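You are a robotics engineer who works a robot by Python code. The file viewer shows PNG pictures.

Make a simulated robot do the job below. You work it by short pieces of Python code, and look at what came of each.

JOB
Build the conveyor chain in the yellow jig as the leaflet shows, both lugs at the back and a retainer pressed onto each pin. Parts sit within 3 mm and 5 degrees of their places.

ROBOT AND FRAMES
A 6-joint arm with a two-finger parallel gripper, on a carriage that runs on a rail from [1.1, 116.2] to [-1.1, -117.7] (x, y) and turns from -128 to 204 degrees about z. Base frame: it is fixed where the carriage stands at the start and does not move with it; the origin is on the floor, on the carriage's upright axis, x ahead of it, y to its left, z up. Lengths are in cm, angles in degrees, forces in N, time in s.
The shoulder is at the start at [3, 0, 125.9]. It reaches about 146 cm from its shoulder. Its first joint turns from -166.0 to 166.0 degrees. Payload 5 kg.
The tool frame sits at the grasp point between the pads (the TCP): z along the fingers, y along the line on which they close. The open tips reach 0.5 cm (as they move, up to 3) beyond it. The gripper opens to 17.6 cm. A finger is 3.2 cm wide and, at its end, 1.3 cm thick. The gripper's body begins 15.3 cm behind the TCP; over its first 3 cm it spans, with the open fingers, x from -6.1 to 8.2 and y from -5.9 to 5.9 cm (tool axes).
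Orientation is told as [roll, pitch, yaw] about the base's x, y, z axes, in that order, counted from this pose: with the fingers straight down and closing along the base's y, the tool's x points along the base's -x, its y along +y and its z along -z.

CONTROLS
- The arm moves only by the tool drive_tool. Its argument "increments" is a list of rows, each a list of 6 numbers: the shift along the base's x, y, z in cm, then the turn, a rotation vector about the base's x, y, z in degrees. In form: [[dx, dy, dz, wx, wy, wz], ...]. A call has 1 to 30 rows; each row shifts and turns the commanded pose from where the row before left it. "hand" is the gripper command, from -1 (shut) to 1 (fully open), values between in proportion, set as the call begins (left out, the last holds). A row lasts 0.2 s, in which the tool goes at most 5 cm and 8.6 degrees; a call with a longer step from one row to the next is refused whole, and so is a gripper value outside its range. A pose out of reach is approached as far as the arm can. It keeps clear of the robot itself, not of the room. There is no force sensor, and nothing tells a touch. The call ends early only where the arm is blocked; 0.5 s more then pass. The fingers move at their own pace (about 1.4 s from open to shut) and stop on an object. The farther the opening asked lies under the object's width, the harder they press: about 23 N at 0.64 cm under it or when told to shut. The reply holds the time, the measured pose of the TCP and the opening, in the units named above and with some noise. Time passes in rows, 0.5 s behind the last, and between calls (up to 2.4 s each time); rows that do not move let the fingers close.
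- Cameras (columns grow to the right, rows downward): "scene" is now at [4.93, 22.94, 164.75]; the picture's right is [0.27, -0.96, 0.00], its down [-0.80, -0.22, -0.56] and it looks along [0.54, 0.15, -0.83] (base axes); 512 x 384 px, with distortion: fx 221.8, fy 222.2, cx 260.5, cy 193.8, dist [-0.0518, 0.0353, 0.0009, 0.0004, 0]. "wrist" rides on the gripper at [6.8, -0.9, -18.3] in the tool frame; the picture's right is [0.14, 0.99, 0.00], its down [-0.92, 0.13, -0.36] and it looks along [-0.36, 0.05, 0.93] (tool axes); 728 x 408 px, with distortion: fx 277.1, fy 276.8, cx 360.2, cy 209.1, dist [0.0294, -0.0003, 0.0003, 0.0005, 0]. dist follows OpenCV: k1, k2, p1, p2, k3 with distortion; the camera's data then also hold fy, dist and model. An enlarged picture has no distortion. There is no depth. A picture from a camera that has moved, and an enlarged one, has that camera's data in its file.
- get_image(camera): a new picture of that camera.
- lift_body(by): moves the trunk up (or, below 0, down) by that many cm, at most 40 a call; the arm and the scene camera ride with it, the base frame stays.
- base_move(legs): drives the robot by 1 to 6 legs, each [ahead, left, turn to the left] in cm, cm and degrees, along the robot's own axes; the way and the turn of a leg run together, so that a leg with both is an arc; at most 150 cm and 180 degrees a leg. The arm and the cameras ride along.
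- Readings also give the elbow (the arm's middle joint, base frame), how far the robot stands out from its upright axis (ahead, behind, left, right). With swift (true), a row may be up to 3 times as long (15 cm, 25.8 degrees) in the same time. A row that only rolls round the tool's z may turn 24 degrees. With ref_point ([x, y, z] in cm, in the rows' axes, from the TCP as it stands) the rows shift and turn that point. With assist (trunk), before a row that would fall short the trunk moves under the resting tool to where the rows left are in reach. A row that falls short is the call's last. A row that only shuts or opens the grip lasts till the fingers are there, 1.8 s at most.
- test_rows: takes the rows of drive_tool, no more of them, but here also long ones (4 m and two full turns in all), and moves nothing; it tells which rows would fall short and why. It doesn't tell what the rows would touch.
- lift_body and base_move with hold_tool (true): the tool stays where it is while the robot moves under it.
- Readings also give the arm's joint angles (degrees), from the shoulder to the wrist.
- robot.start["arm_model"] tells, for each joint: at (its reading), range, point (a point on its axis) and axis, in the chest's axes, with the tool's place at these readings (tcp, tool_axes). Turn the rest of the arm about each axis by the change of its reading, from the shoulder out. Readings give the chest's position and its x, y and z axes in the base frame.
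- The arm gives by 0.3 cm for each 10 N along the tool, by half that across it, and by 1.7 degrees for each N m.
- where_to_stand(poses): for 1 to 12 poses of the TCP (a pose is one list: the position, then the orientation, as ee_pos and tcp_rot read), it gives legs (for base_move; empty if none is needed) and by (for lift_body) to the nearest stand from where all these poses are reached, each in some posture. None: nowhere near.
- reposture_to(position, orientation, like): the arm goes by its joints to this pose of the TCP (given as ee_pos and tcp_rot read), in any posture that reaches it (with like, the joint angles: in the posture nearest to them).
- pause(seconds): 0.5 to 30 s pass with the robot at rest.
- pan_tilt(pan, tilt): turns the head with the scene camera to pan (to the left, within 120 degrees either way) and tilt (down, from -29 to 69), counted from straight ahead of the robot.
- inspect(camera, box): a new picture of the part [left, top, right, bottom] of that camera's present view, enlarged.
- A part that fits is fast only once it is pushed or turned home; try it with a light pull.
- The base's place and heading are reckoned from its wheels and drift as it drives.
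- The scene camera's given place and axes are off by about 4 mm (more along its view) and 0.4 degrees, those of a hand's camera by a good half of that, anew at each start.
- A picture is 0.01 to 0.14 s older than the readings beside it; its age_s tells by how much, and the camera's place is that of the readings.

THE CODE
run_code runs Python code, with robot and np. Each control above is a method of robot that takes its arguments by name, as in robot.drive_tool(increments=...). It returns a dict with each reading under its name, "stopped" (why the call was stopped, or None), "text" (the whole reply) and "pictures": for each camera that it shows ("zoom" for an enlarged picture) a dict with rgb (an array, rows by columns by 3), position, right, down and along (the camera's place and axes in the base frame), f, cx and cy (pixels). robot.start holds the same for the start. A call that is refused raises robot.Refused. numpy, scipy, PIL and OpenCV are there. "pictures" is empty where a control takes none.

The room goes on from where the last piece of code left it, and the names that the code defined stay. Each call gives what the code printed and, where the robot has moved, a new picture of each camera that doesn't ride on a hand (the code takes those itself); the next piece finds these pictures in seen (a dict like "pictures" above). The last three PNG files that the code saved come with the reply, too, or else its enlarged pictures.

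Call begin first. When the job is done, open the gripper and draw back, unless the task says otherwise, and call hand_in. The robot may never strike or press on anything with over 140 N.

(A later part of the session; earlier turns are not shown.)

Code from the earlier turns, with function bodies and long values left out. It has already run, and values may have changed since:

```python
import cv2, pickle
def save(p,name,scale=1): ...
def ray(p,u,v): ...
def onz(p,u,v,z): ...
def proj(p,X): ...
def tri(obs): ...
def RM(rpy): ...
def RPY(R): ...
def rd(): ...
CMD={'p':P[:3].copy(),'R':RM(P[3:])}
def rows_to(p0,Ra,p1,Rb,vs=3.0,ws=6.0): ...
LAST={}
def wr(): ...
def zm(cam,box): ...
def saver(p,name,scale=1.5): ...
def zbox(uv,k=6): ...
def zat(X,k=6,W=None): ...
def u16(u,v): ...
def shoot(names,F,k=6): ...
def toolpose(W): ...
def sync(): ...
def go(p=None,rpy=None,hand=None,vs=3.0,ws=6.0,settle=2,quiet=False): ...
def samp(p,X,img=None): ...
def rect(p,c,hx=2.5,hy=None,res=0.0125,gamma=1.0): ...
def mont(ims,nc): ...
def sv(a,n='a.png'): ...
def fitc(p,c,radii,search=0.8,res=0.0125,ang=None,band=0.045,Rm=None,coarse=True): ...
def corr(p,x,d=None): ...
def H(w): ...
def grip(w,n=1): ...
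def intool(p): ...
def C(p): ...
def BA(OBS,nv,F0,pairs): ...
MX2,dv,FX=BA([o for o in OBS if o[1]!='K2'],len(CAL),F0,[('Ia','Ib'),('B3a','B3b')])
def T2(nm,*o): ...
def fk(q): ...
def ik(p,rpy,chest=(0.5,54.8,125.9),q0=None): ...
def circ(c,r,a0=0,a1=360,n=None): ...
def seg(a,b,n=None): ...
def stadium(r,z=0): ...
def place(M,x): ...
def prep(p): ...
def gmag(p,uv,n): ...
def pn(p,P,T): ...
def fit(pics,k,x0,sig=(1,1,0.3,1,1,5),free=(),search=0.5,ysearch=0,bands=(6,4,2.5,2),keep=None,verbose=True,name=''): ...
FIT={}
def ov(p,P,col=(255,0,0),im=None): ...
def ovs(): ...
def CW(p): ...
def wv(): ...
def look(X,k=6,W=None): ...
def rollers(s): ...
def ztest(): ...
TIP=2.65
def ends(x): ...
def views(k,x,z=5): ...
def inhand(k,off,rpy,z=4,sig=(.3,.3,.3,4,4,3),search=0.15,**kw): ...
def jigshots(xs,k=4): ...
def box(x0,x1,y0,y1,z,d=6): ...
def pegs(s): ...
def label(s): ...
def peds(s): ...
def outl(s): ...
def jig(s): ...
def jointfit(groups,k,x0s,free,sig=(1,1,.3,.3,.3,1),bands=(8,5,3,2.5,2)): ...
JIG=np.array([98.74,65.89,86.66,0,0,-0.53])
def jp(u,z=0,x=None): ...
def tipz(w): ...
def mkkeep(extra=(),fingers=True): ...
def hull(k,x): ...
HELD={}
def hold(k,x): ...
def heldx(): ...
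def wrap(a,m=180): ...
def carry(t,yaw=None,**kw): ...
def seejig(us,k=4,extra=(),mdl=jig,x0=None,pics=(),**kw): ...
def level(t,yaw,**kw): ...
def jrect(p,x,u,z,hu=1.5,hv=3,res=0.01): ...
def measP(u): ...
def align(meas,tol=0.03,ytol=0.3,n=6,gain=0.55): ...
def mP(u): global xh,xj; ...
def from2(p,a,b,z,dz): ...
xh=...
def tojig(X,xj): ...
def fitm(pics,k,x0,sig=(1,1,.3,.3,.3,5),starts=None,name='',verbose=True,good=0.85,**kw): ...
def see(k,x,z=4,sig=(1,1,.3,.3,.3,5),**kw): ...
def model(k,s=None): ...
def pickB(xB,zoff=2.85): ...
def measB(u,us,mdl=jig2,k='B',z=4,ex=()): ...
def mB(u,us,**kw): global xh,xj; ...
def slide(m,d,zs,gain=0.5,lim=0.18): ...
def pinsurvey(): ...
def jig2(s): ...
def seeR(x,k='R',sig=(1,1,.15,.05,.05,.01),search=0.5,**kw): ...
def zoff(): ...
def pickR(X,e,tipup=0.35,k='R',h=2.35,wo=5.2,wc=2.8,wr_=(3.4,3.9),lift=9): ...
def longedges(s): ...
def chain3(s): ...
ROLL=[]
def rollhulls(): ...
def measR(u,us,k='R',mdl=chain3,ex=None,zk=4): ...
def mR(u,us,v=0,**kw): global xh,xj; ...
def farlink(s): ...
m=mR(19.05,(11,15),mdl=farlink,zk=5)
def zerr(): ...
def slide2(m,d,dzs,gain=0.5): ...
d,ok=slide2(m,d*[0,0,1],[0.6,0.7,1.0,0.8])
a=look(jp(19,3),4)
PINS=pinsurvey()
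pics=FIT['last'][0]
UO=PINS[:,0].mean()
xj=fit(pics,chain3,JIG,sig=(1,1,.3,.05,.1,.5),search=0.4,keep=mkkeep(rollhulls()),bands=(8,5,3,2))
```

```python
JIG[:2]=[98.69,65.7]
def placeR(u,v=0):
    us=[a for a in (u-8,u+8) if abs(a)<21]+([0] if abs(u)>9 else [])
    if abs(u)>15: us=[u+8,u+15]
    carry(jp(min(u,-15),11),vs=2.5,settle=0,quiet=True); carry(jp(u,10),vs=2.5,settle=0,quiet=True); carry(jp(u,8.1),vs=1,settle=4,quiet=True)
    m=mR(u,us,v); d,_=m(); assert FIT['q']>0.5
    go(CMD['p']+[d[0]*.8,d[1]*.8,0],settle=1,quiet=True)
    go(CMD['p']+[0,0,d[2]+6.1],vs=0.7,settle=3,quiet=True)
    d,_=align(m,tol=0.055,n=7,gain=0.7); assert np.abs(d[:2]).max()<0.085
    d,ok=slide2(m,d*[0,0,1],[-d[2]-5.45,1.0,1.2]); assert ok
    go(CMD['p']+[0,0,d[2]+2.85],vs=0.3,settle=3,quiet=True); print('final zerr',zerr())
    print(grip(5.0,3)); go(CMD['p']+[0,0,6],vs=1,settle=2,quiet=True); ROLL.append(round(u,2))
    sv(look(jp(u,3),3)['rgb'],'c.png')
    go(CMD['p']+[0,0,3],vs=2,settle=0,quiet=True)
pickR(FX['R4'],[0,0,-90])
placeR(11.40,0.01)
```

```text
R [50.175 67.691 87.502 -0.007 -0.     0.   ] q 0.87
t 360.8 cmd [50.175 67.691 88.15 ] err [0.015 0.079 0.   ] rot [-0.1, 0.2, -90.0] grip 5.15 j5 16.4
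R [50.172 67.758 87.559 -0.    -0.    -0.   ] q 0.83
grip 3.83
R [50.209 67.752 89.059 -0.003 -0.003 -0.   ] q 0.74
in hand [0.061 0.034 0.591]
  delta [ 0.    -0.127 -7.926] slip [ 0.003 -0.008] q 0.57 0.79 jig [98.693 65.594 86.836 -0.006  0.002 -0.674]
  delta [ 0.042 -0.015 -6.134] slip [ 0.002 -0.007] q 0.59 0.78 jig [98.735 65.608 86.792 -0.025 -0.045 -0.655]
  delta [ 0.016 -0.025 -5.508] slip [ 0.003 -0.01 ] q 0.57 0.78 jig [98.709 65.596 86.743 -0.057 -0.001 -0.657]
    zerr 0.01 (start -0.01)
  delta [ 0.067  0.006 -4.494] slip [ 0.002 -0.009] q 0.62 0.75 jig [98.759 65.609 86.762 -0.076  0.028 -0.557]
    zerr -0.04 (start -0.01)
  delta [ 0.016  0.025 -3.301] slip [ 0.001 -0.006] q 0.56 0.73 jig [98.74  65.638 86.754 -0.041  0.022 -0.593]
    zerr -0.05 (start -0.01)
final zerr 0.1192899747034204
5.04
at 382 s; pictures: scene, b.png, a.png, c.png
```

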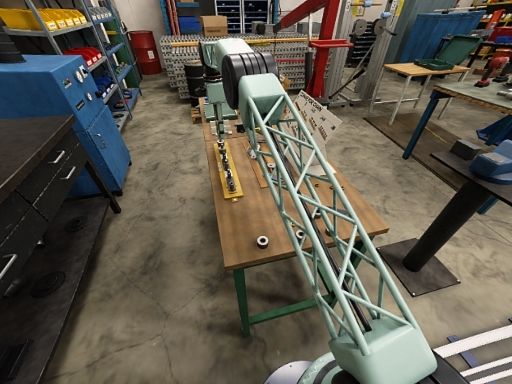

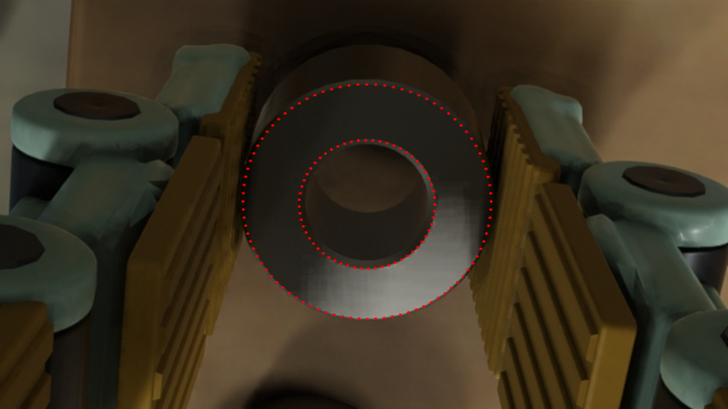

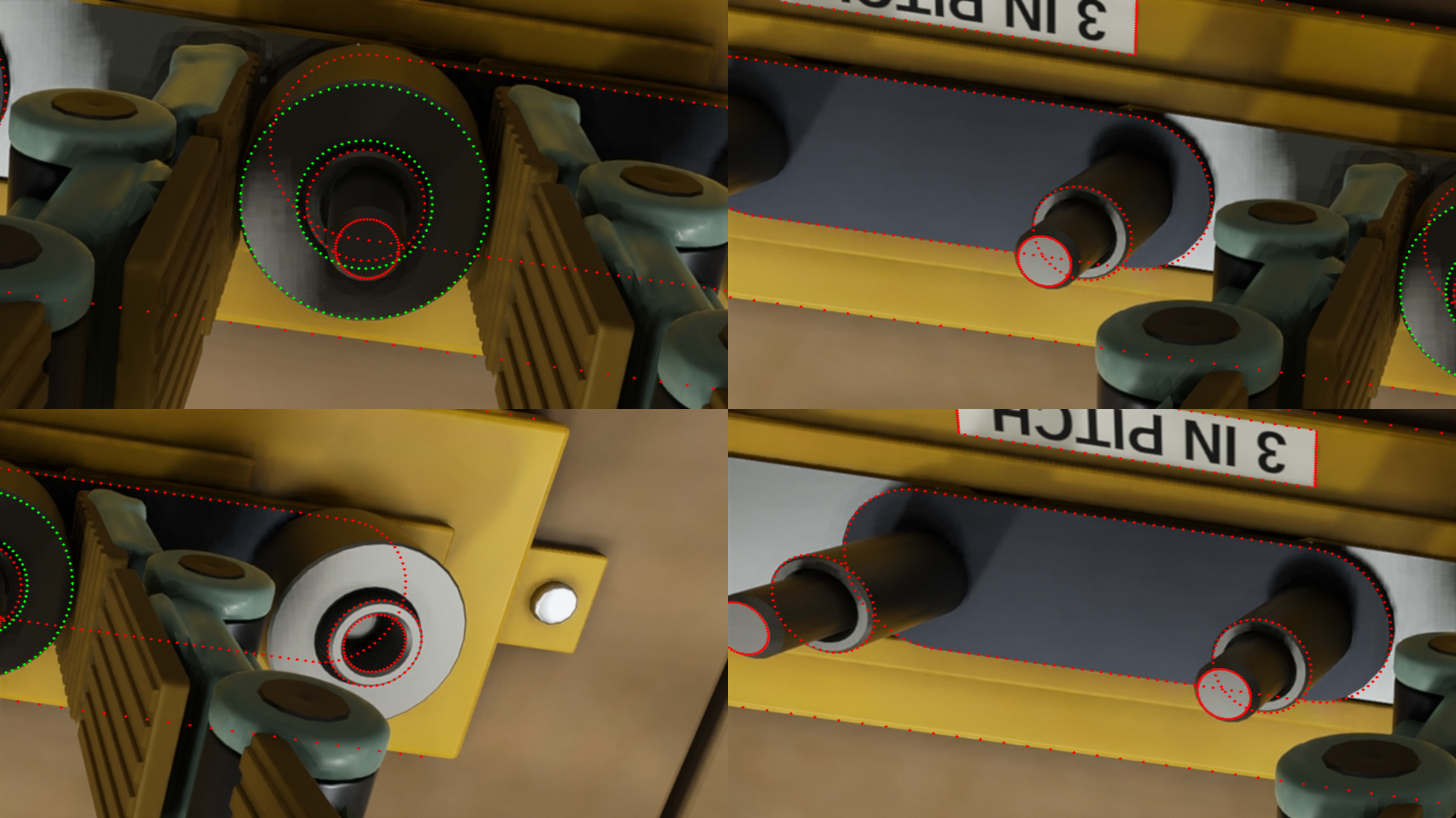

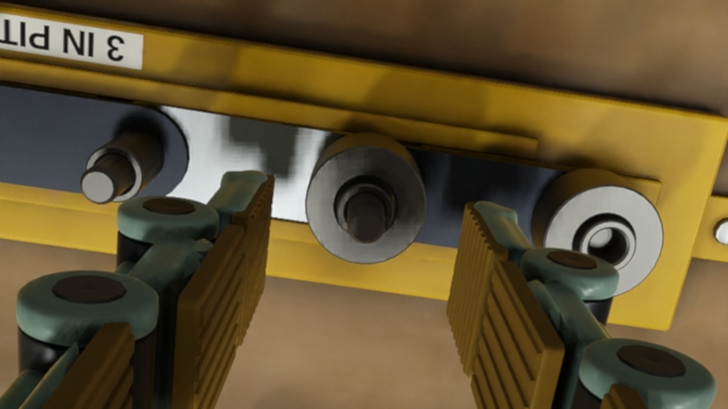

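```python
def mkkeep(extra=(),fingers=True):
    w=LAST['r']['grip_width']; tz=tipz(w); H_=[]; cache={}
    if fingers:
        for s in(-1,1):
            for xs,ys,zs in [(1.75,(w/2,w/2+1.6),(tz-4,tz+.05)),(1.95,(w/2+.1,w/2+3.0),(tz-5,tz-2.8)),(2.1,(w/2,w/2+3.8),(tz-11,tz-4))]:
                H_.append((np.array([[a,s*b,c] for a in(-xs,xs) for b in ys for c in zs])@CMD['R'].T+CMD['p'],1e9))
    H_+=[(Q,Q[:,2].max()+0.25) for Q in extra]
    def keep(p,P):
        uv=proj(p,P); h,w_=p['rgb'].shape[:2]
        if id(p) not in cache:
            m=np.zeros((h,w_),np.float32)
            for Q,zt in sorted(H_,key=lambda a:a[1]):
                cv2.fillConvexPoly(m,cv2.convexHull(np.clip(proj(p,Q),-2e4,2e4).astype(np.int32)),float(zt))
            cache[id(p)]=(cv2.dilate(m,np.ones((7,7),np.uint8)),p)
        u=np.clip(uv[:,0].round().astype(int),0,w_-1); v=np.clip(uv[:,1].round().astype(int),0,h-1)
        return cache[id(p)][0][v,u]<P[:,2]
    return keep
pickR(FX['R3'],[0,0,-90])
placeR(3.78,0.04)
```

```text
R [50.047 60.408 87.584 -0.002 -0.001  0.   ] q 0.84
t 389.8 cmd [50.047 60.408 88.15 ] err [ 0.063  0.272 -0.2  ] rot [-0.2, -0.1, -90.0] grip 5.18 j5 15.3
R [50.01  60.476 87.609  0.005 -0.     0.   ] q 0.84
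grip 3.76
R [50.08  60.477 89.109  0.013 -0.    -0.   ] q 0.80
in hand [0.069 0.033 0.541]
  delta [ 0.042 -0.184 -8.068] slip [ 0.003 -0.008] q 0.68 0.73 jig [98.734 65.516 86.696  0.008  0.027 -0.656]
  delta [-0.06  -0.065 -6.051] slip [ 0.001 -0.008] q 0.64 0.73 jig [98.664 65.512 86.744 -0.006  0.021 -0.531]
  moved [-0.042  0.   ] 0
  delta [-0.059 -0.065 -6.06 ] slip [ 0.002 -0.007] q 0.65 0.74 jig [98.624 65.513 86.736 -0.005  0.021 -0.532]
  moved [-0.041  0.   ] 0
  delta [ 0.06   0.015 -6.005] slip [ 0.004 -0.006] q 0.69 0.74 jig [98.704 65.599 86.789  0.009  0.013 -0.608]
  moved [0.042 0.038] 0
  delta [ 0.019 -0.081 -6.045] slip [-0.    -0.007] q 0.66 0.74 jig [98.7   65.534 86.752  0.012  0.058 -0.506]
  delta [ 0.002 -0.078 -5.455] slip [ 0.004 -0.006] q 0.69 0.75 jig [98.687 65.546 86.749  0.007  0.075 -0.636]
    zerr 0.07 (start 0.02)
  delta [ 0.009 -0.075 -4.421] slip [ 0.001 -0.007] q 0.72 0.73 jig [98.692 65.543 86.777 -0.02  -0.016 -0.553]
    zerr -0.00 (start 0.02)
  delta [-0.013 -0.067 -3.319] slip [ 0.001 -0.006] q 0.67 0.74 jig [98.67  65.556 86.678 -0.025 -0.022 -0.6  ]
    zerr 0.04 (start 0.02)
final zerr 0.16013187662140638
5.04
at 413 s; pictures: scene, b.png, a.png, c.png
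```

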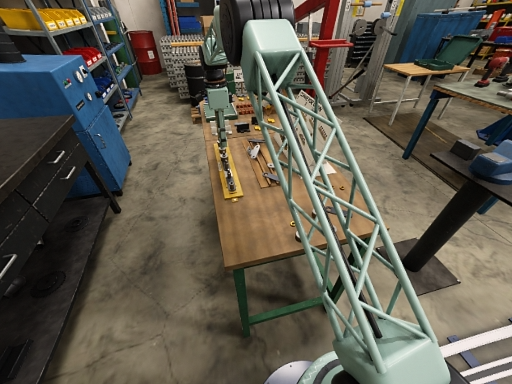

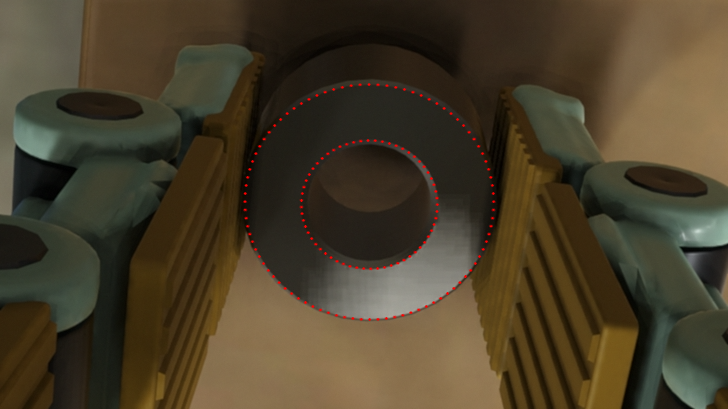

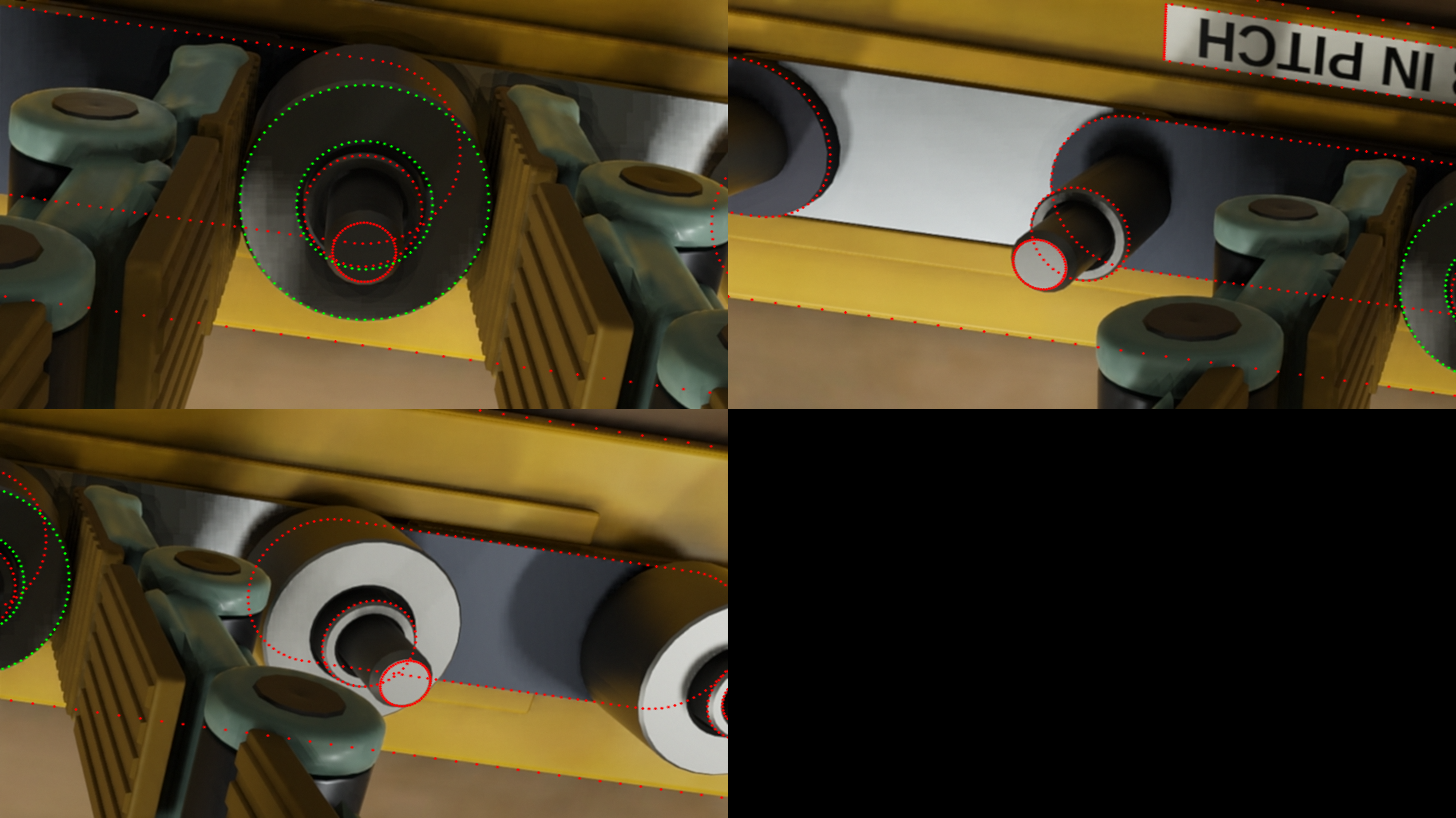

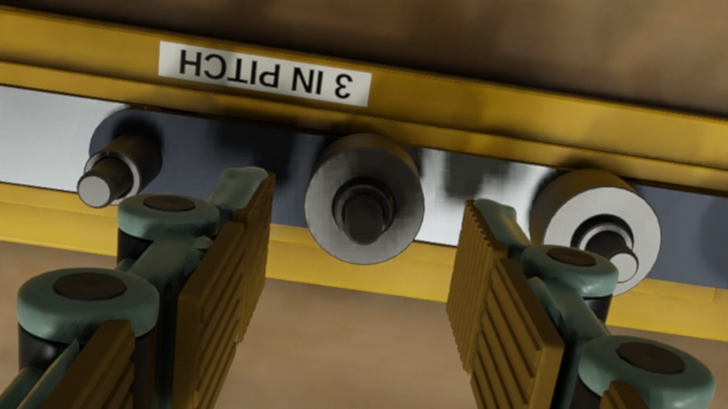

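```python
pickR(FX['R2']+[0,-0.2,0],[0,0,-90])
placeR(-3.84,0.02)
```

```text
R [49.169 46.905 87.488  0.003  0.001  0.   ] q 0.79
t 420.3 cmd [49.169 46.905 88.15 ] err [-0.019  0.245  0.12 ] rot [0.0, -0.2, -90.0] grip 5.2 j5 14.9
R [49.165 46.918 87.442  0.004  0.002  0.   ] q 0.73
grip 3.77
R [49.205 46.915 88.941  0.009  0.009  0.   ] q 0.79
in hand [0.01  0.036 0.709]
  delta [-0.012 -0.044 -8.111] slip [ 0.008 -0.008] q 0.69 0.67 jig [98.686 65.645 86.648 -0.014  0.037 -0.571]
  delta [-0.045 -0.032 -5.907] slip [ 0.002 -0.006] q 0.63 0.73 jig [98.638 65.638 86.842  0.029  0.029 -0.597]
  delta [-0.073 -0.034 -5.527] slip [ 0.002 -0.008] q 0.67 0.74 jig [98.61  65.637 86.765  0.008  0.027 -0.554]
    zerr -0.03 (start -0.15)
  delta [-0.07  -0.034 -4.575] slip [ 0.002 -0.009] q 0.69 0.82 jig [98.576 65.639 86.715 -0.01   0.052 -0.521]
    zerr -0.02 (start -0.15)
  delta [ 0.042 -0.068 -3.332] slip [-0.001 -0.007] q 0.59 0.75 jig [98.65  65.609 86.761 -0.009  0.009 -0.471]
    zerr -0.04 (start -0.15)
final zerr 0.16065987037274
4.98
at 441 s; pictures: scene, b.png, a.png, c.png
```

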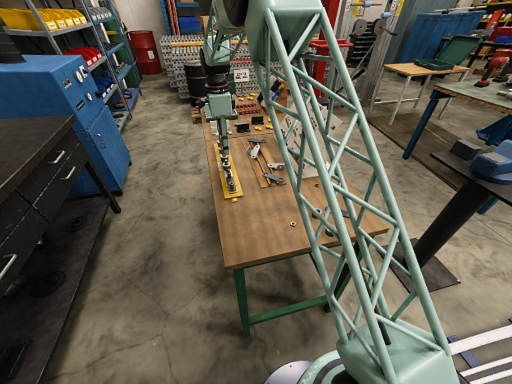

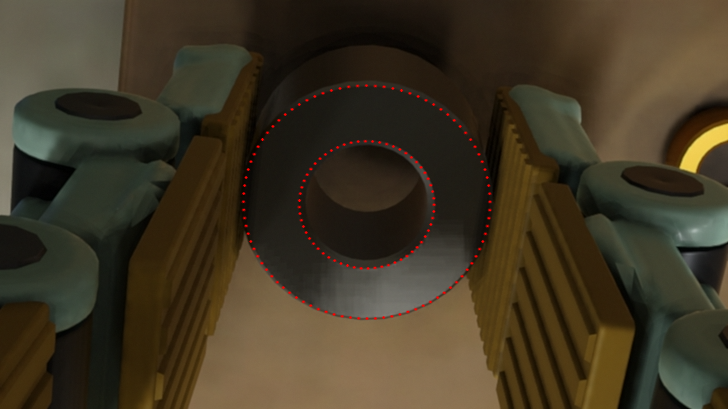

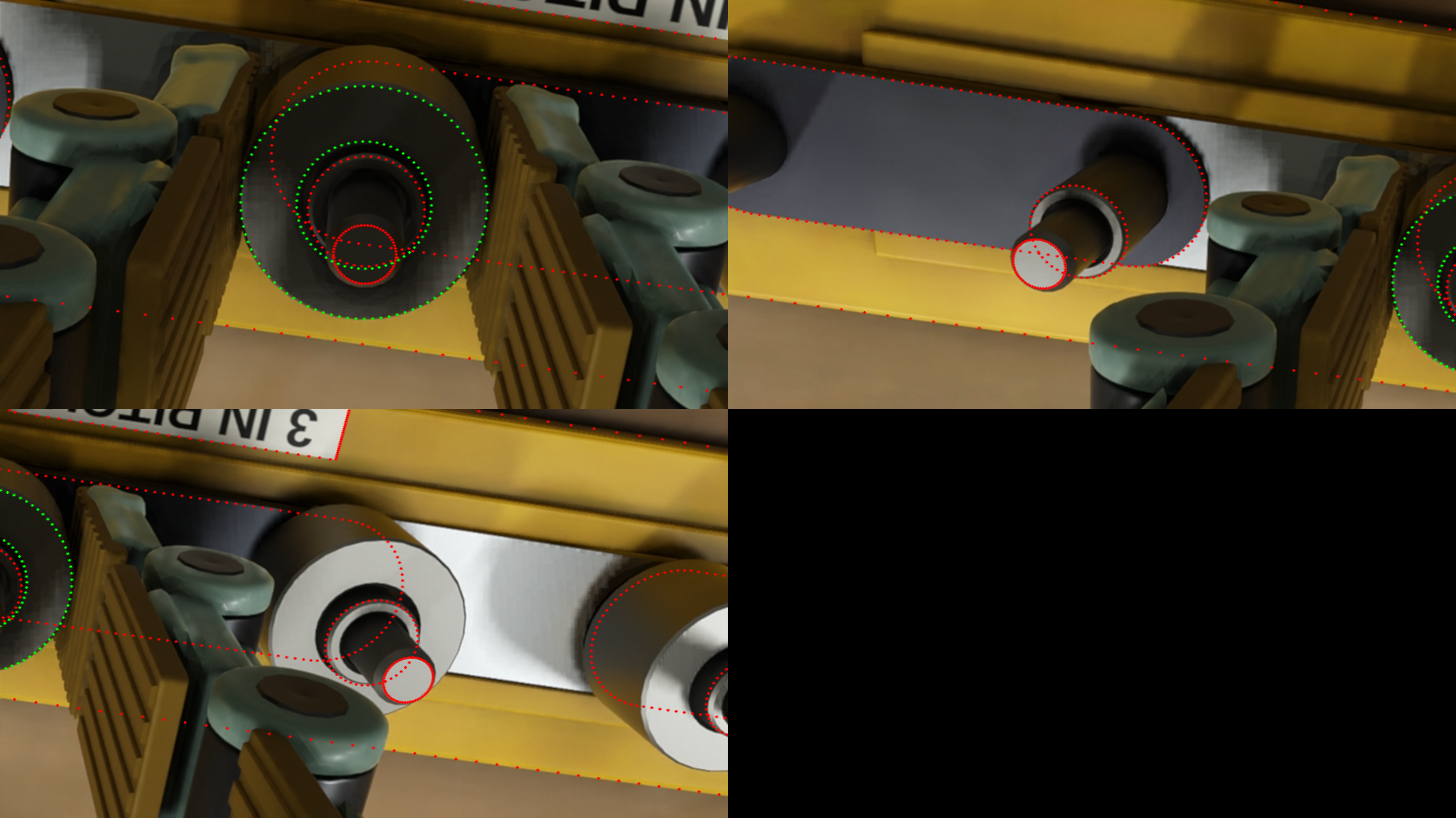

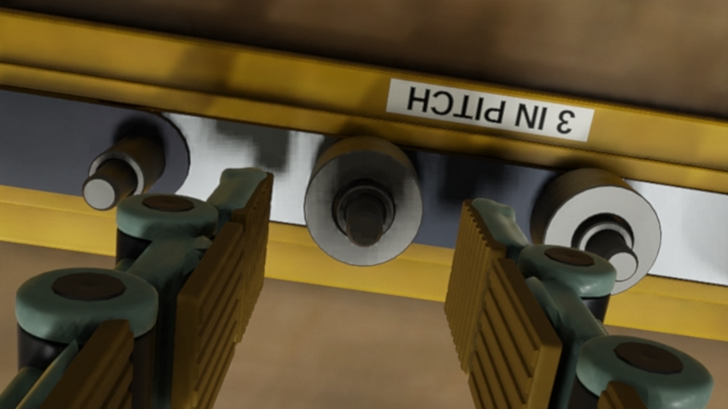

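```python
pickR(FX['R1']+[0,-0.2,0],[0,0,-90])
placeR(-11.46,0.0)
```

```text
R [48.481 35.604 87.433 -0.002  0.002 -0.   ] q 0.98
t 448.1 cmd [48.481 35.604 88.15 ] err [-0.031  0.146  0.11 ] rot [0.0, -0.1, -89.9] grip 5.21 j5 16.9
R [48.46  35.619 87.413 -0.005  0.001 -0.   ] q 0.99
grip 3.76
R [48.518 35.619 88.913 -0.016  0.009  0.   ] q 0.95
in hand [0.015 0.037 0.737]
  delta [ 0.032  0.063 -8.121] slip [ 0.006 -0.008] q 0.60 0.70 jig [98.729 65.763 86.634  0.004  0.034 -0.49 ]
  delta [ 0.014 -0.052 -6.152] slip [-0.001 -0.01 ] q 0.62 0.71 jig [98.729 65.689 86.563 -0.04   0.129 -0.526]
  delta [-0.024 -0.101 -5.435] slip [0. 0.] q 0.42 0.74 jig [98.691 65.649 86.584  0.015  0.09  -0.531]
    zerr 0.09 (start 0.10)
  delta [-0.021 -0.024 -4.405] slip [0.025 0.015] q 0.46 0.68 jig [98.72  65.689 86.6   -0.038  0.157 -0.534]
    zerr 0.10 (start 0.10)
  delta [-0.    -0.092 -3.214] slip [-0.011  0.076] q 0.56 0.68 jig [98.705 65.683 86.613 -0.038  0.052 -0.535]
    zerr 0.14 (start 0.10)
final zerr 0.29461709629241284
5.02
at 469 s; pictures: scene, b.png, a.png, c.png
```

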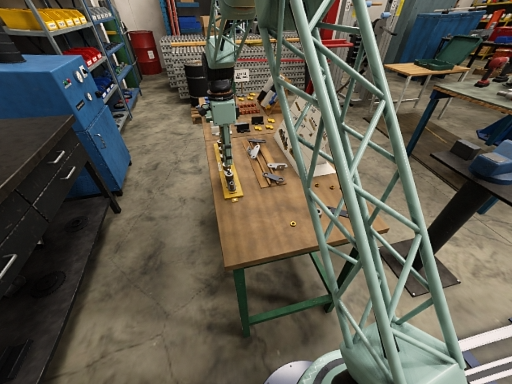

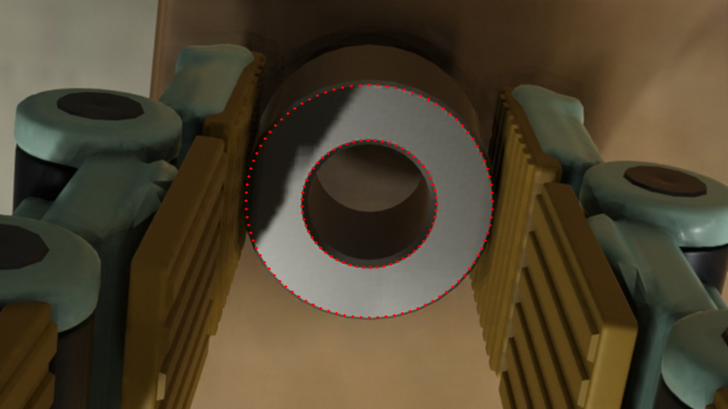

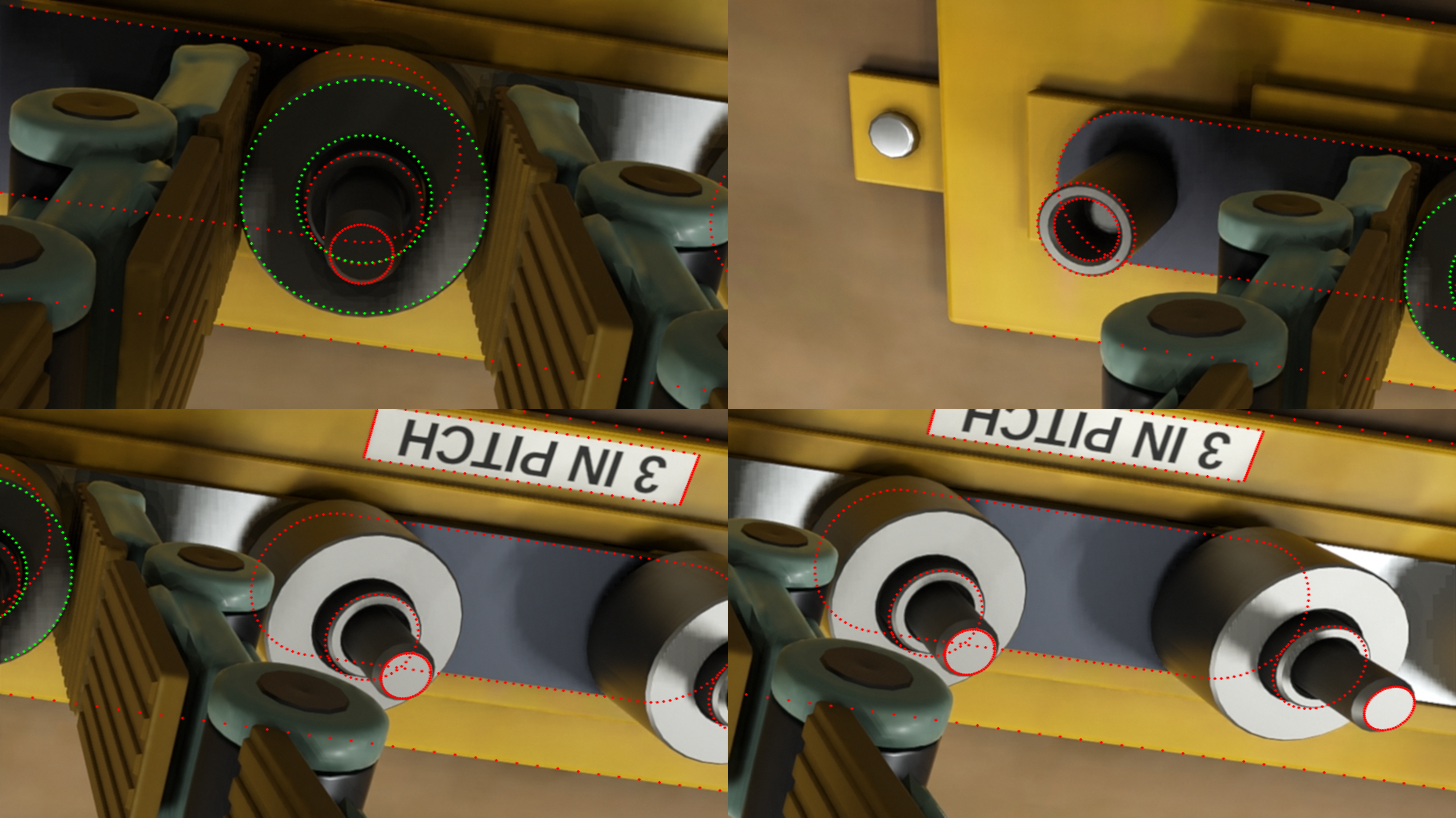

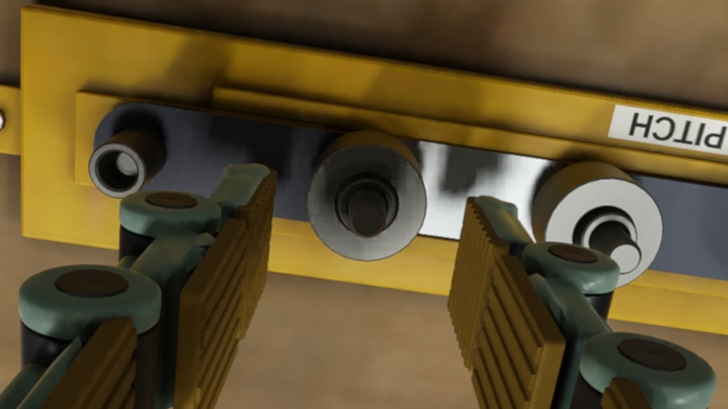

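```python
pickR(FX['R6']+[0,-0.2,0],[0,0,-90])
placeR(-19.07,0.0)
```

```text
R [57.467 36.723 87.46   0.001  0.002 -0.   ] q 0.95
t 474.9 cmd [57.467 36.723 88.15 ] err [0.003 0.357 0.09 ] rot [0.0, 0.0, -89.9] grip 5.2 j5 22.7
R [57.483 36.647 87.444 -0.006  0.     0.   ] q 1.00
grip 3.79
R [57.506 36.757 88.944 -0.013  0.006  0.   ] q 0.97
in hand [0.034 0.04  0.706]
  delta [ 0.06  -0.018 -8.03 ] slip [ 0.003 -0.005] q 0.66 0.78 jig [98.753 65.694 86.728 -0.023  0.01  -0.476]
  delta [ 0.067  0.076 -6.159] slip [ 0.002 -0.006] q 0.66 0.78 jig [98.807 65.793 86.642 -0.114  0.089 -0.418]
  moved [0.047 0.053] 0
  delta [-0.085 -0.034 -6.167] slip [-0.001 -0.008] q 0.61 0.76 jig [98.7   65.713 86.646 -0.099  0.055 -0.484]
  moved [-0.059 -0.024] 0
  delta [ 0.022  0.049 -6.184] slip [ 0.002 -0.005] q 0.66 0.78 jig [98.75  65.8   86.609 -0.078  0.114 -0.404]
  delta [ 0.067  0.013 -5.411] slip [ 0.002 -0.007] q 0.58 0.77 jig [98.795 65.749 86.666 -0.096  0.06  -0.444]
    zerr 0.04 (start 0.07)
  delta [ 0.016  0.031 -4.429] slip [ 0.004 -0.01 ] q 0.58 0.75 jig [98.779 65.756 86.622 -0.105  0.14  -0.468]
    zerr 0.09 (start 0.07)
  delta [-0.026 -0.035 -3.172] slip [-0.002 -0.004] q 0.65 0.74 jig [98.731 65.699 86.687 -0.089  0.113 -0.463]
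    zerr 0.03 (start 0.07)
final zerr 0.10895206433598048
4.98
at 496 s; pictures: scene, b.png, a.png, c.png
```

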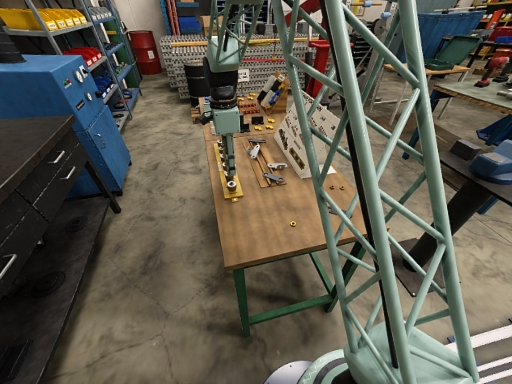

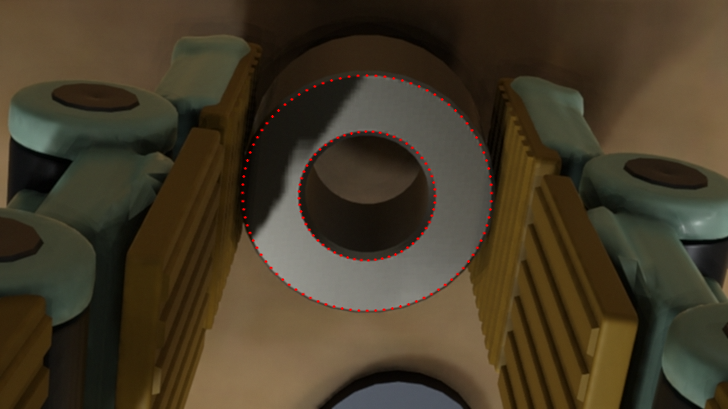

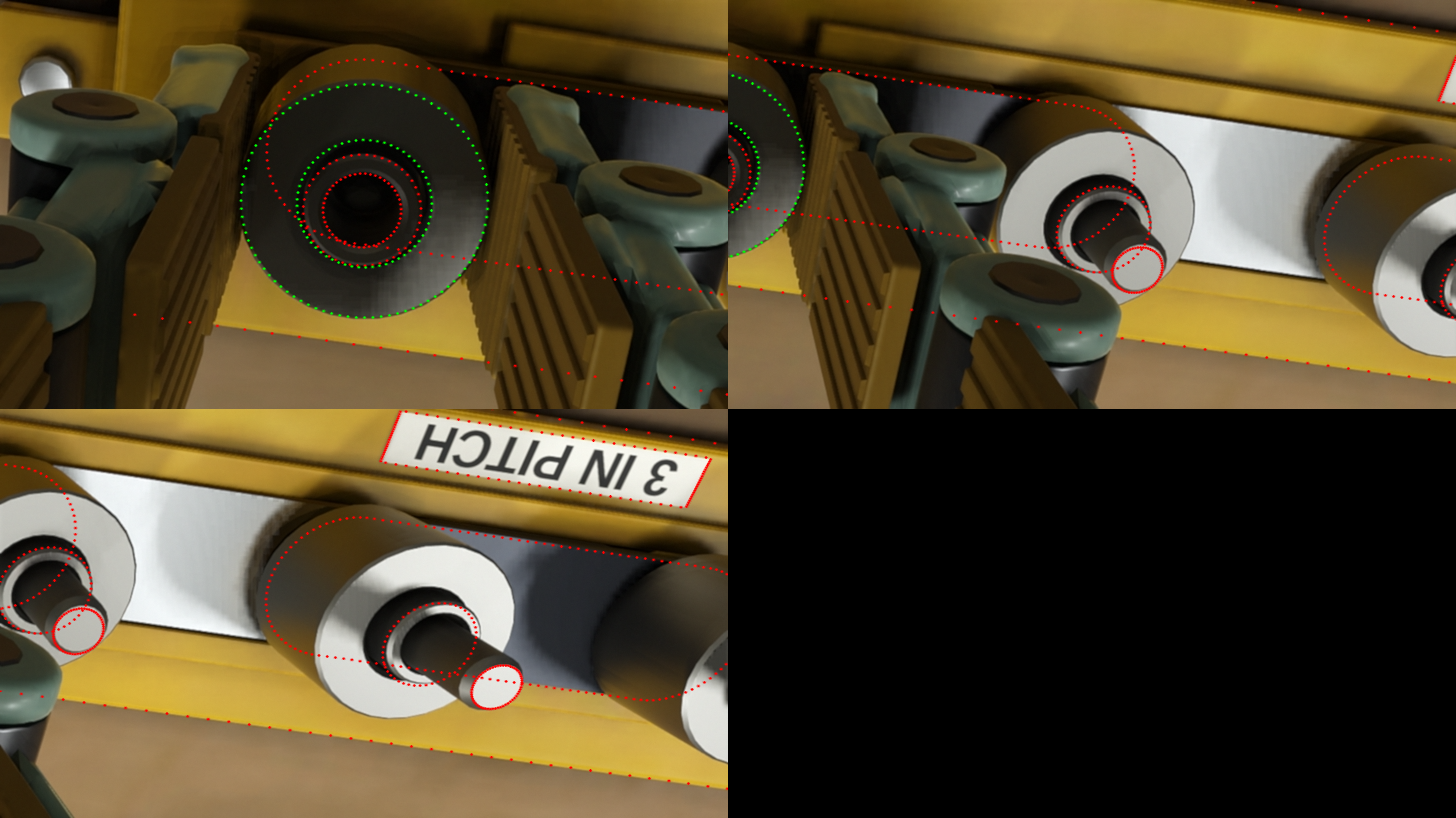

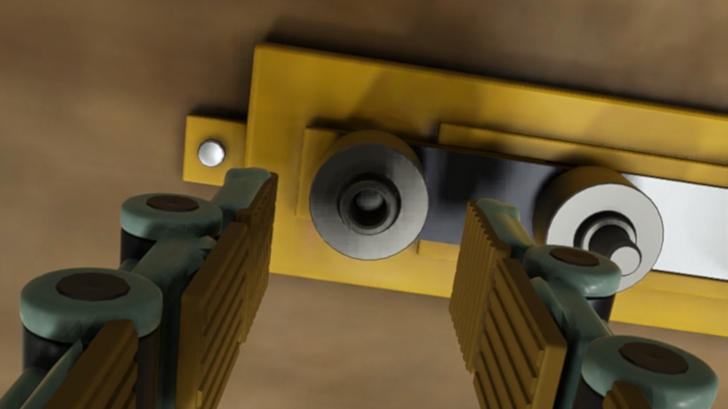

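```python
go([98.7,65.7,100],[0,0,-90.5],hand=1,settle=4)
US=[-19.05,-11.43,-3.81,3.81,11.43,19.05]
def survey4():
    W=wv(); pics=[look(jp(u,3.5),6,W) for u in US]; pl=look(jp(0,0)+[0,2,0],5,W)
    xj=fit(pics+[pl],chain3,JIG,sig=(1,1,.3,.05,.1,.5),search=0.4,keep=mkkeep(rollhulls()),bands=(8,5,3,2),name='jig'); o=[];RR=[];PP=[];BB=[]
    for u,p in zip(US,pics):
        x=fit([p],'R',np.r_[jp(u+UO,2.85,xj),0,0,0],sig=(.1,.1,.3,.1,.1,.01),search=0.1,keep=mkkeep(),bands=(4,2.5,2),verbose=False); q=FIT['q']; im=ovs()[0]; zr=tojig(x[:3],xj)
        x=fit([p],'R',np.r_[jp(u+UO,2.85,xj),0,0,0],sig=(.1,.1,.002,.1,.1,.01),search=0.1,keep=mkkeep(),bands=(4,2.5,2),verbose=False); RR.append(tojig(x[:3],xj))
        s=f'{u} roller free {zr} fixed {RR[-1]} q {q:.2f}'
        if abs(u)<15:
            x=fit([p],'pin',np.r_[jp(u+UO,5.22,xj),0,0,0],sig=(.1,.1,.002,.1,.1,.01),search=0.12,bands=(4,2.5,2),verbose=False); PP.append(tojig(x[:3],xj)); s+=f' pin {PP[-1]} q {FIT["q"]:.2f}'
            im=ov(p,FIT['last'][1],(0,255,0),im)
        print(s); o.append(im)
    sv(mont(o,2)); return np.array(RR),np.array(PP)
RR,PP=survey4()
```

```text
t 498.5 cmd [ 98.7  65.7 100. ] err [-0.19  0.15  0.07] rot [0.1, 0.0, -90.3] grip 17.55 j5 65.8
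jig [98.808 65.642 86.65   0.001  0.03  -0.568] inl 0.61 rms 0.53 
-19.05 roller free [-19.067   0.025   2.979] fixed [-19.143  -0.002   2.85 ] q 0.87
-11.43 roller free [-11.495  -0.066   2.9  ] fixed [-11.513  -0.077   2.85 ] q 0.85 pin [-11.448   0.036   5.22 ] q 1.00
-3.81 roller free [-3.89   0.022  2.888] fixed [-3.893  0.013  2.85 ] q 0.85 pin [-3.845  0.043  5.22 ] q 1.00
3.81 roller free [3.825 0.072 2.913] fixed [3.834 0.058 2.85 ] q 0.80 pin [3.795 0.069 5.22 ] q 1.00
11.43 roller free [11.439  0.014  2.932] fixed [11.474 -0.004  2.85 ] q 0.91 pin [11.402  0.033  5.22 ] q 1.00
19.05 roller free [19.071 -0.045  2.929] fixed [19.125 -0.062  2.85 ] q 0.91
at 499 s; pictures: scene, a.png
```

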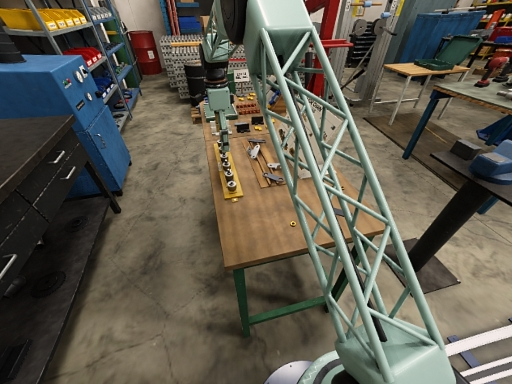

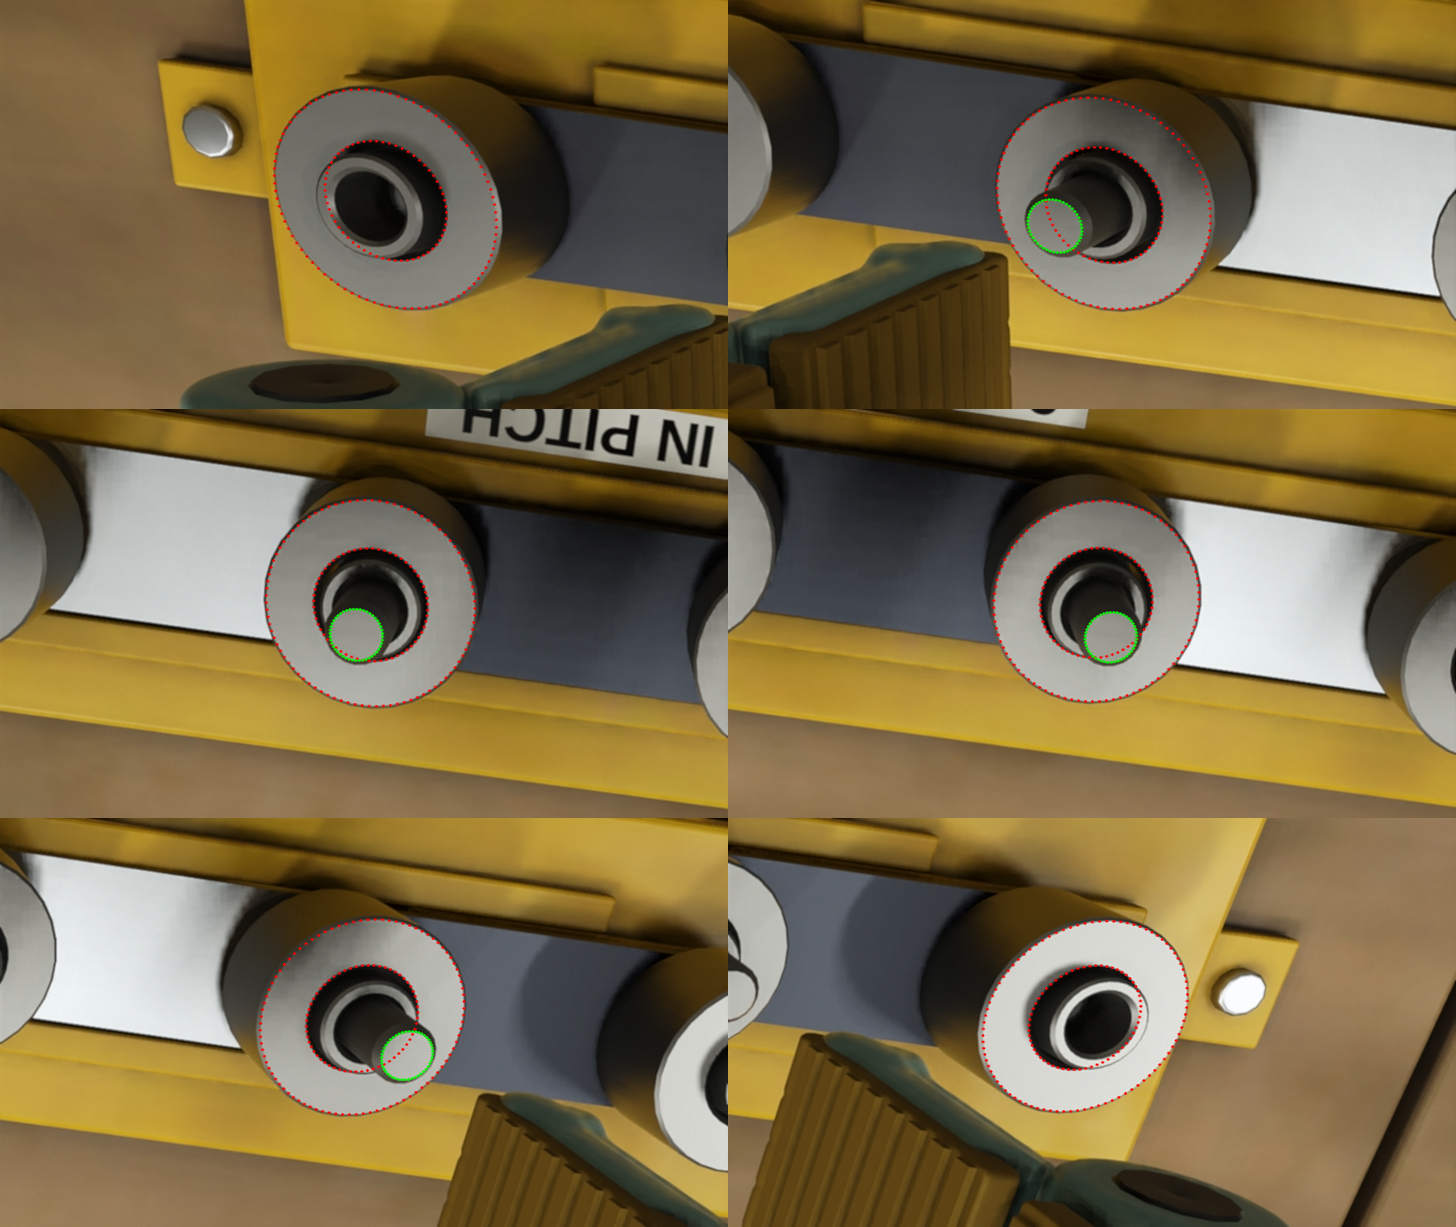

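```python
RR[:,0]*=1-0.07/29.3; RR[:,1]+=0.07*0.24; RR[:,2]=2.92; PINS=PP.copy(); print(RR)
def rollhulls(): return [hull('R',np.r_[jp(u,2.92),0,0,0])[0] for u in US]
def chain4(s):
    Ms=[label(s),longedges(s)]
    for c in RR: Ms.append(circ(c,s['ro'],n=90))
    for u in(-19.05,19.05): Ms+=[circ([u+UO*(u<0),0,0.5+s['hbi']],s['bi'],n=48)]
    for P in PINS: Ms.append(circ([P[0],P[1],5.22],s['pt'],n=72))
    return np.vstack(Ms)
def pickI(x0,pitch=0,flip=0,dz=2.25,wo=4.6,s=0.0):
    def tgt(x):
        e=np.array([0,pitch,x[5]+flip]); Rm=RM(e); a=np.array([np.cos(np.radians(e[2])),np.sin(np.radians(e[2])),0])
        tipc=x[:3]+a*s+[0,0,dz-TIP+1.6*abs(np.sin(np.radians(pitch)))]
        return tipc-Rm[:,2]*TIP,e
    x=np.array(x0,float); p,e=tgt(x)
    go(p+[0,0,9],e,hand=H(wo),settle=0,quiet=True)
    go(p+[0,0,3],vs=2,settle=3,quiet=True)
    x=see('I',x,sig=(1,1,.3,.5,.5,5)); assert FIT['q']>0.6
    p,e=tgt(x); go(p+[0,0,0.6],e,vs=1,settle=3,quiet=True)
    x=see('I',x,sig=(1,1,.3,.5,.5,5),search=0.3); assert FIT['q']>0.6
    p,e=tgt(x); go(p,e,vs=0.3,settle=3)
    x=see('I',x,sig=(1,1,.3,.5,.5,5),search=0.3); print('rel z',CMD['p'][2]-x[2],'wanted',p[2]-tgt(x)[0][2]); o=ovs()
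    g=grip(2.3,3); print('grip',g); assert 3.0<g<3.4
    go(CMD['p']+[0,0,1.5],vs=0.5,settle=2,quiet=True)
    x=see('I',x+[0,0,1.5,0,0,0],sig=(.3,.3,.3,1.5,3,2),search=0.25); hold('I',x); print('in hand',HELD['p']); sv(mont(o+ovs(),2),'b.png')
pickI([82.6,46.65,87.38,0,0,44.9])
```

```text
[[-19.097   0.014   2.92 ]
 [-11.485  -0.06    2.92 ]
 [ -3.884   0.03    2.92 ]
 [  3.824   0.075   2.92 ]
 [ 11.446   0.013   2.92 ]
 [ 19.079  -0.046   2.92 ]]
I [82.775 46.577 87.295 -0.094 -0.221 44.891] q 0.86
I [82.713 46.562 87.362 -0.151 -0.155 44.927] q 0.85
t 507.2 cmd [82.713 46.562 89.612] err [-0.033  0.158  0.078] rot [-0.1, -0.1, 44.9] grip 4.6 j5 41.8
I [82.609 46.561 87.192 -0.275 -0.145 44.843] q 0.84
rel z 2.420073406076213 wanted 0.17007340607621302
grip 3.16
I [82.635 46.54  88.715 -0.647 -0.302 44.886] q 0.78
in hand [0.07  0.04  2.397]
at 510 s; pictures: scene, b.png
```

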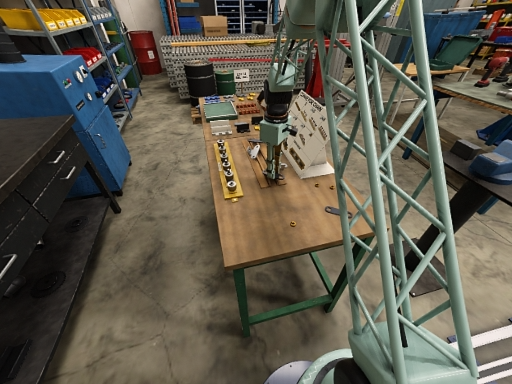

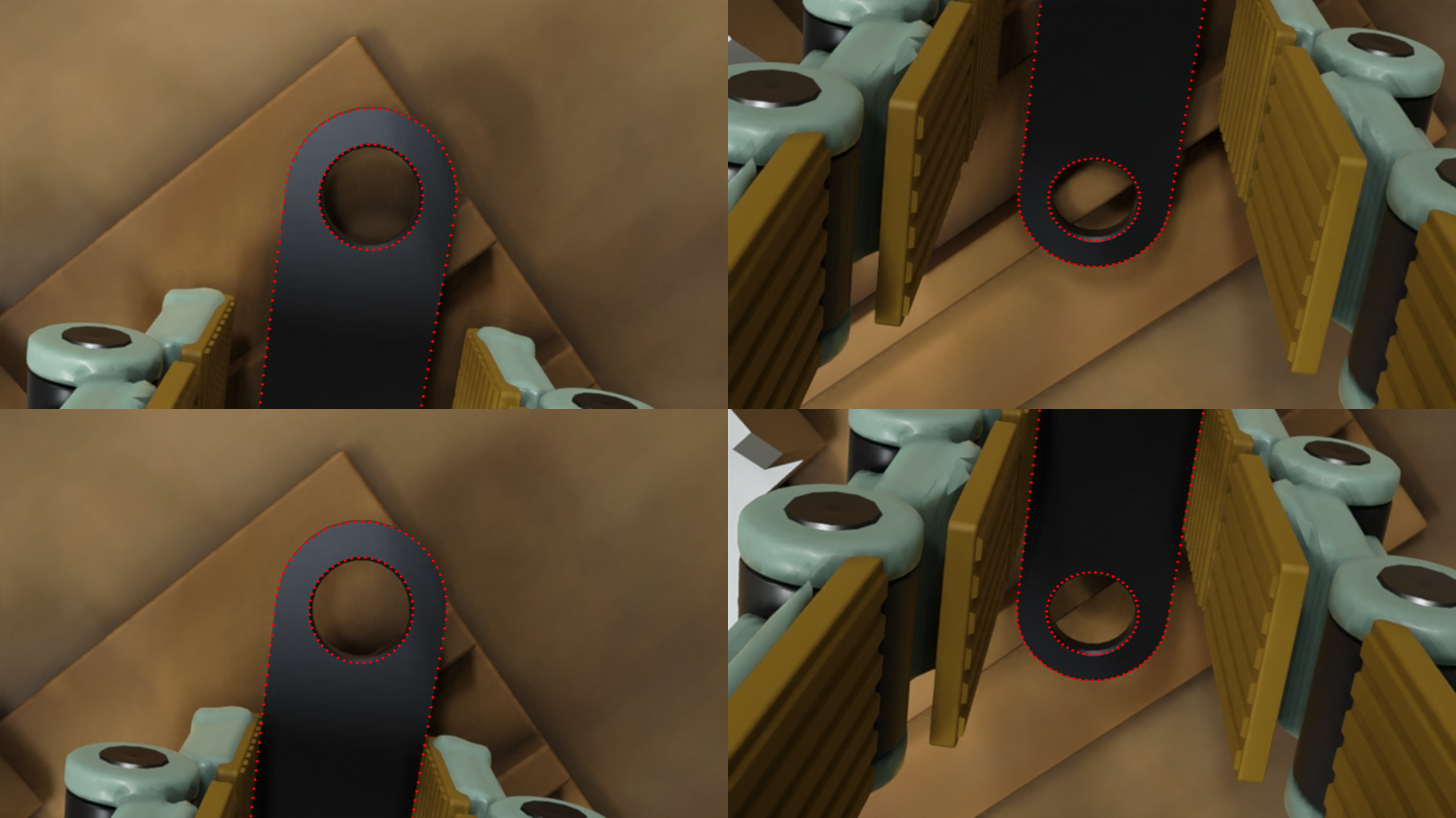

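```python
TIP=2.8
_mk=mkkeep
def keepholes(xh,extra,r=0.86):
    k1=mkkeep(hull('I',xh)+extra); k2=mkkeep(extra)
    def keep(p,P):
        o=p['position']; ins=np.ones(len(P),bool); E=ends(xh)
        for dz in(0,-0.4):
            Q=o+(P-o)*((xh[2]+dz-o[2])/(P[:,2]-o[2]))[:,None]
            ins&=np.minimum(*[np.linalg.norm(Q[:,:2]-e[:2],axis=1) for e in E])<r
        return k1(p,P)|(ins&k2(p,P))
    return keep
def measI(u,us,k='I',mdl=chain4,ex=None):
    xh=heldx(); pics=views(k,xh,5)
    xf=fitm(pics,k,xh,sig=(.3,.3,.1,1.5,3,2),search=0.12,bands=(6,4,2.5,2),verbose=False,keep=mkkeep(),good=0.72,starts=[(0,0),(0.1,0),(-0.1,0)]); q=FIT['q']; Ph=FIT['last'][1]
    slip=xf-xh; slip[5]=wrap(slip[5])
    if q>0.6: xh=xf; hold(k,xh)
    W=wv(); pics=pics+[look(jp(a,3),4,W) for a in us]
    xj=fit(pics,mdl,JIG,sig=(1,1,.3,.05,.1,.5),search=0.4,keep=keepholes(xh,rollhulls() if ex is None else ex,0.86 if k=='I' else 0.55),verbose=False,bands=(8,5,3,2))
    sv(mont([ov(p,Ph,(0,255,0),im) for p,im in zip(FIT['last'][0],ovs())],2))
    print('  delta',jp(u,0,xj)-xh[:3],'dyaw %.2f'%wrap(xj[5]-xh[5]),'tilt',xh[3:5],'slip',slip[:3],'q %.2f %.2f'%(q,FIT['q']),'jig',xj); return xh,xj
def mI(u,us,v=0,yw=0,**kw):
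    def m():
        global xh,xj
        xh,xj=measI(u,us,**kw); return jp(u,0,xj)+[0,v,0]-xh[:3],wrap(xj[5]+yw-xh[5])
    return m
go(CMD['p']+[0,0,7],vs=2,settle=0,quiet=True)
carry(jp(0,9),JIG[5],vs=2,ws=4,settle=0)
carry(jp(0,6.2),JIG[5],vs=1,settle=4)
m=mI(-0.02,(-11,10),v=0.045); m()
```

```text
t 514.0 cmd [98.76  65.659 98.057] err [-0.2    0.051  0.013] rot [0.2, 0.0, -0.2] grip 3.16 j5 64.1
t 515.5 cmd [98.76  65.659 95.257] err [-0.14   0.241  0.113] rot [0.2, 0.1, -0.2] grip 3.16 j5 61.9
  delta [ 0.067  0.018 -6.257] dyaw -0.54 tilt [-1.176  0.156] slip [-0.015  0.007  0.048] q 0.75 0.81 jig [98.762 65.725 86.651 -0.115 -0.005 -0.612]
at 516 s; pictures: scene, a.png
```

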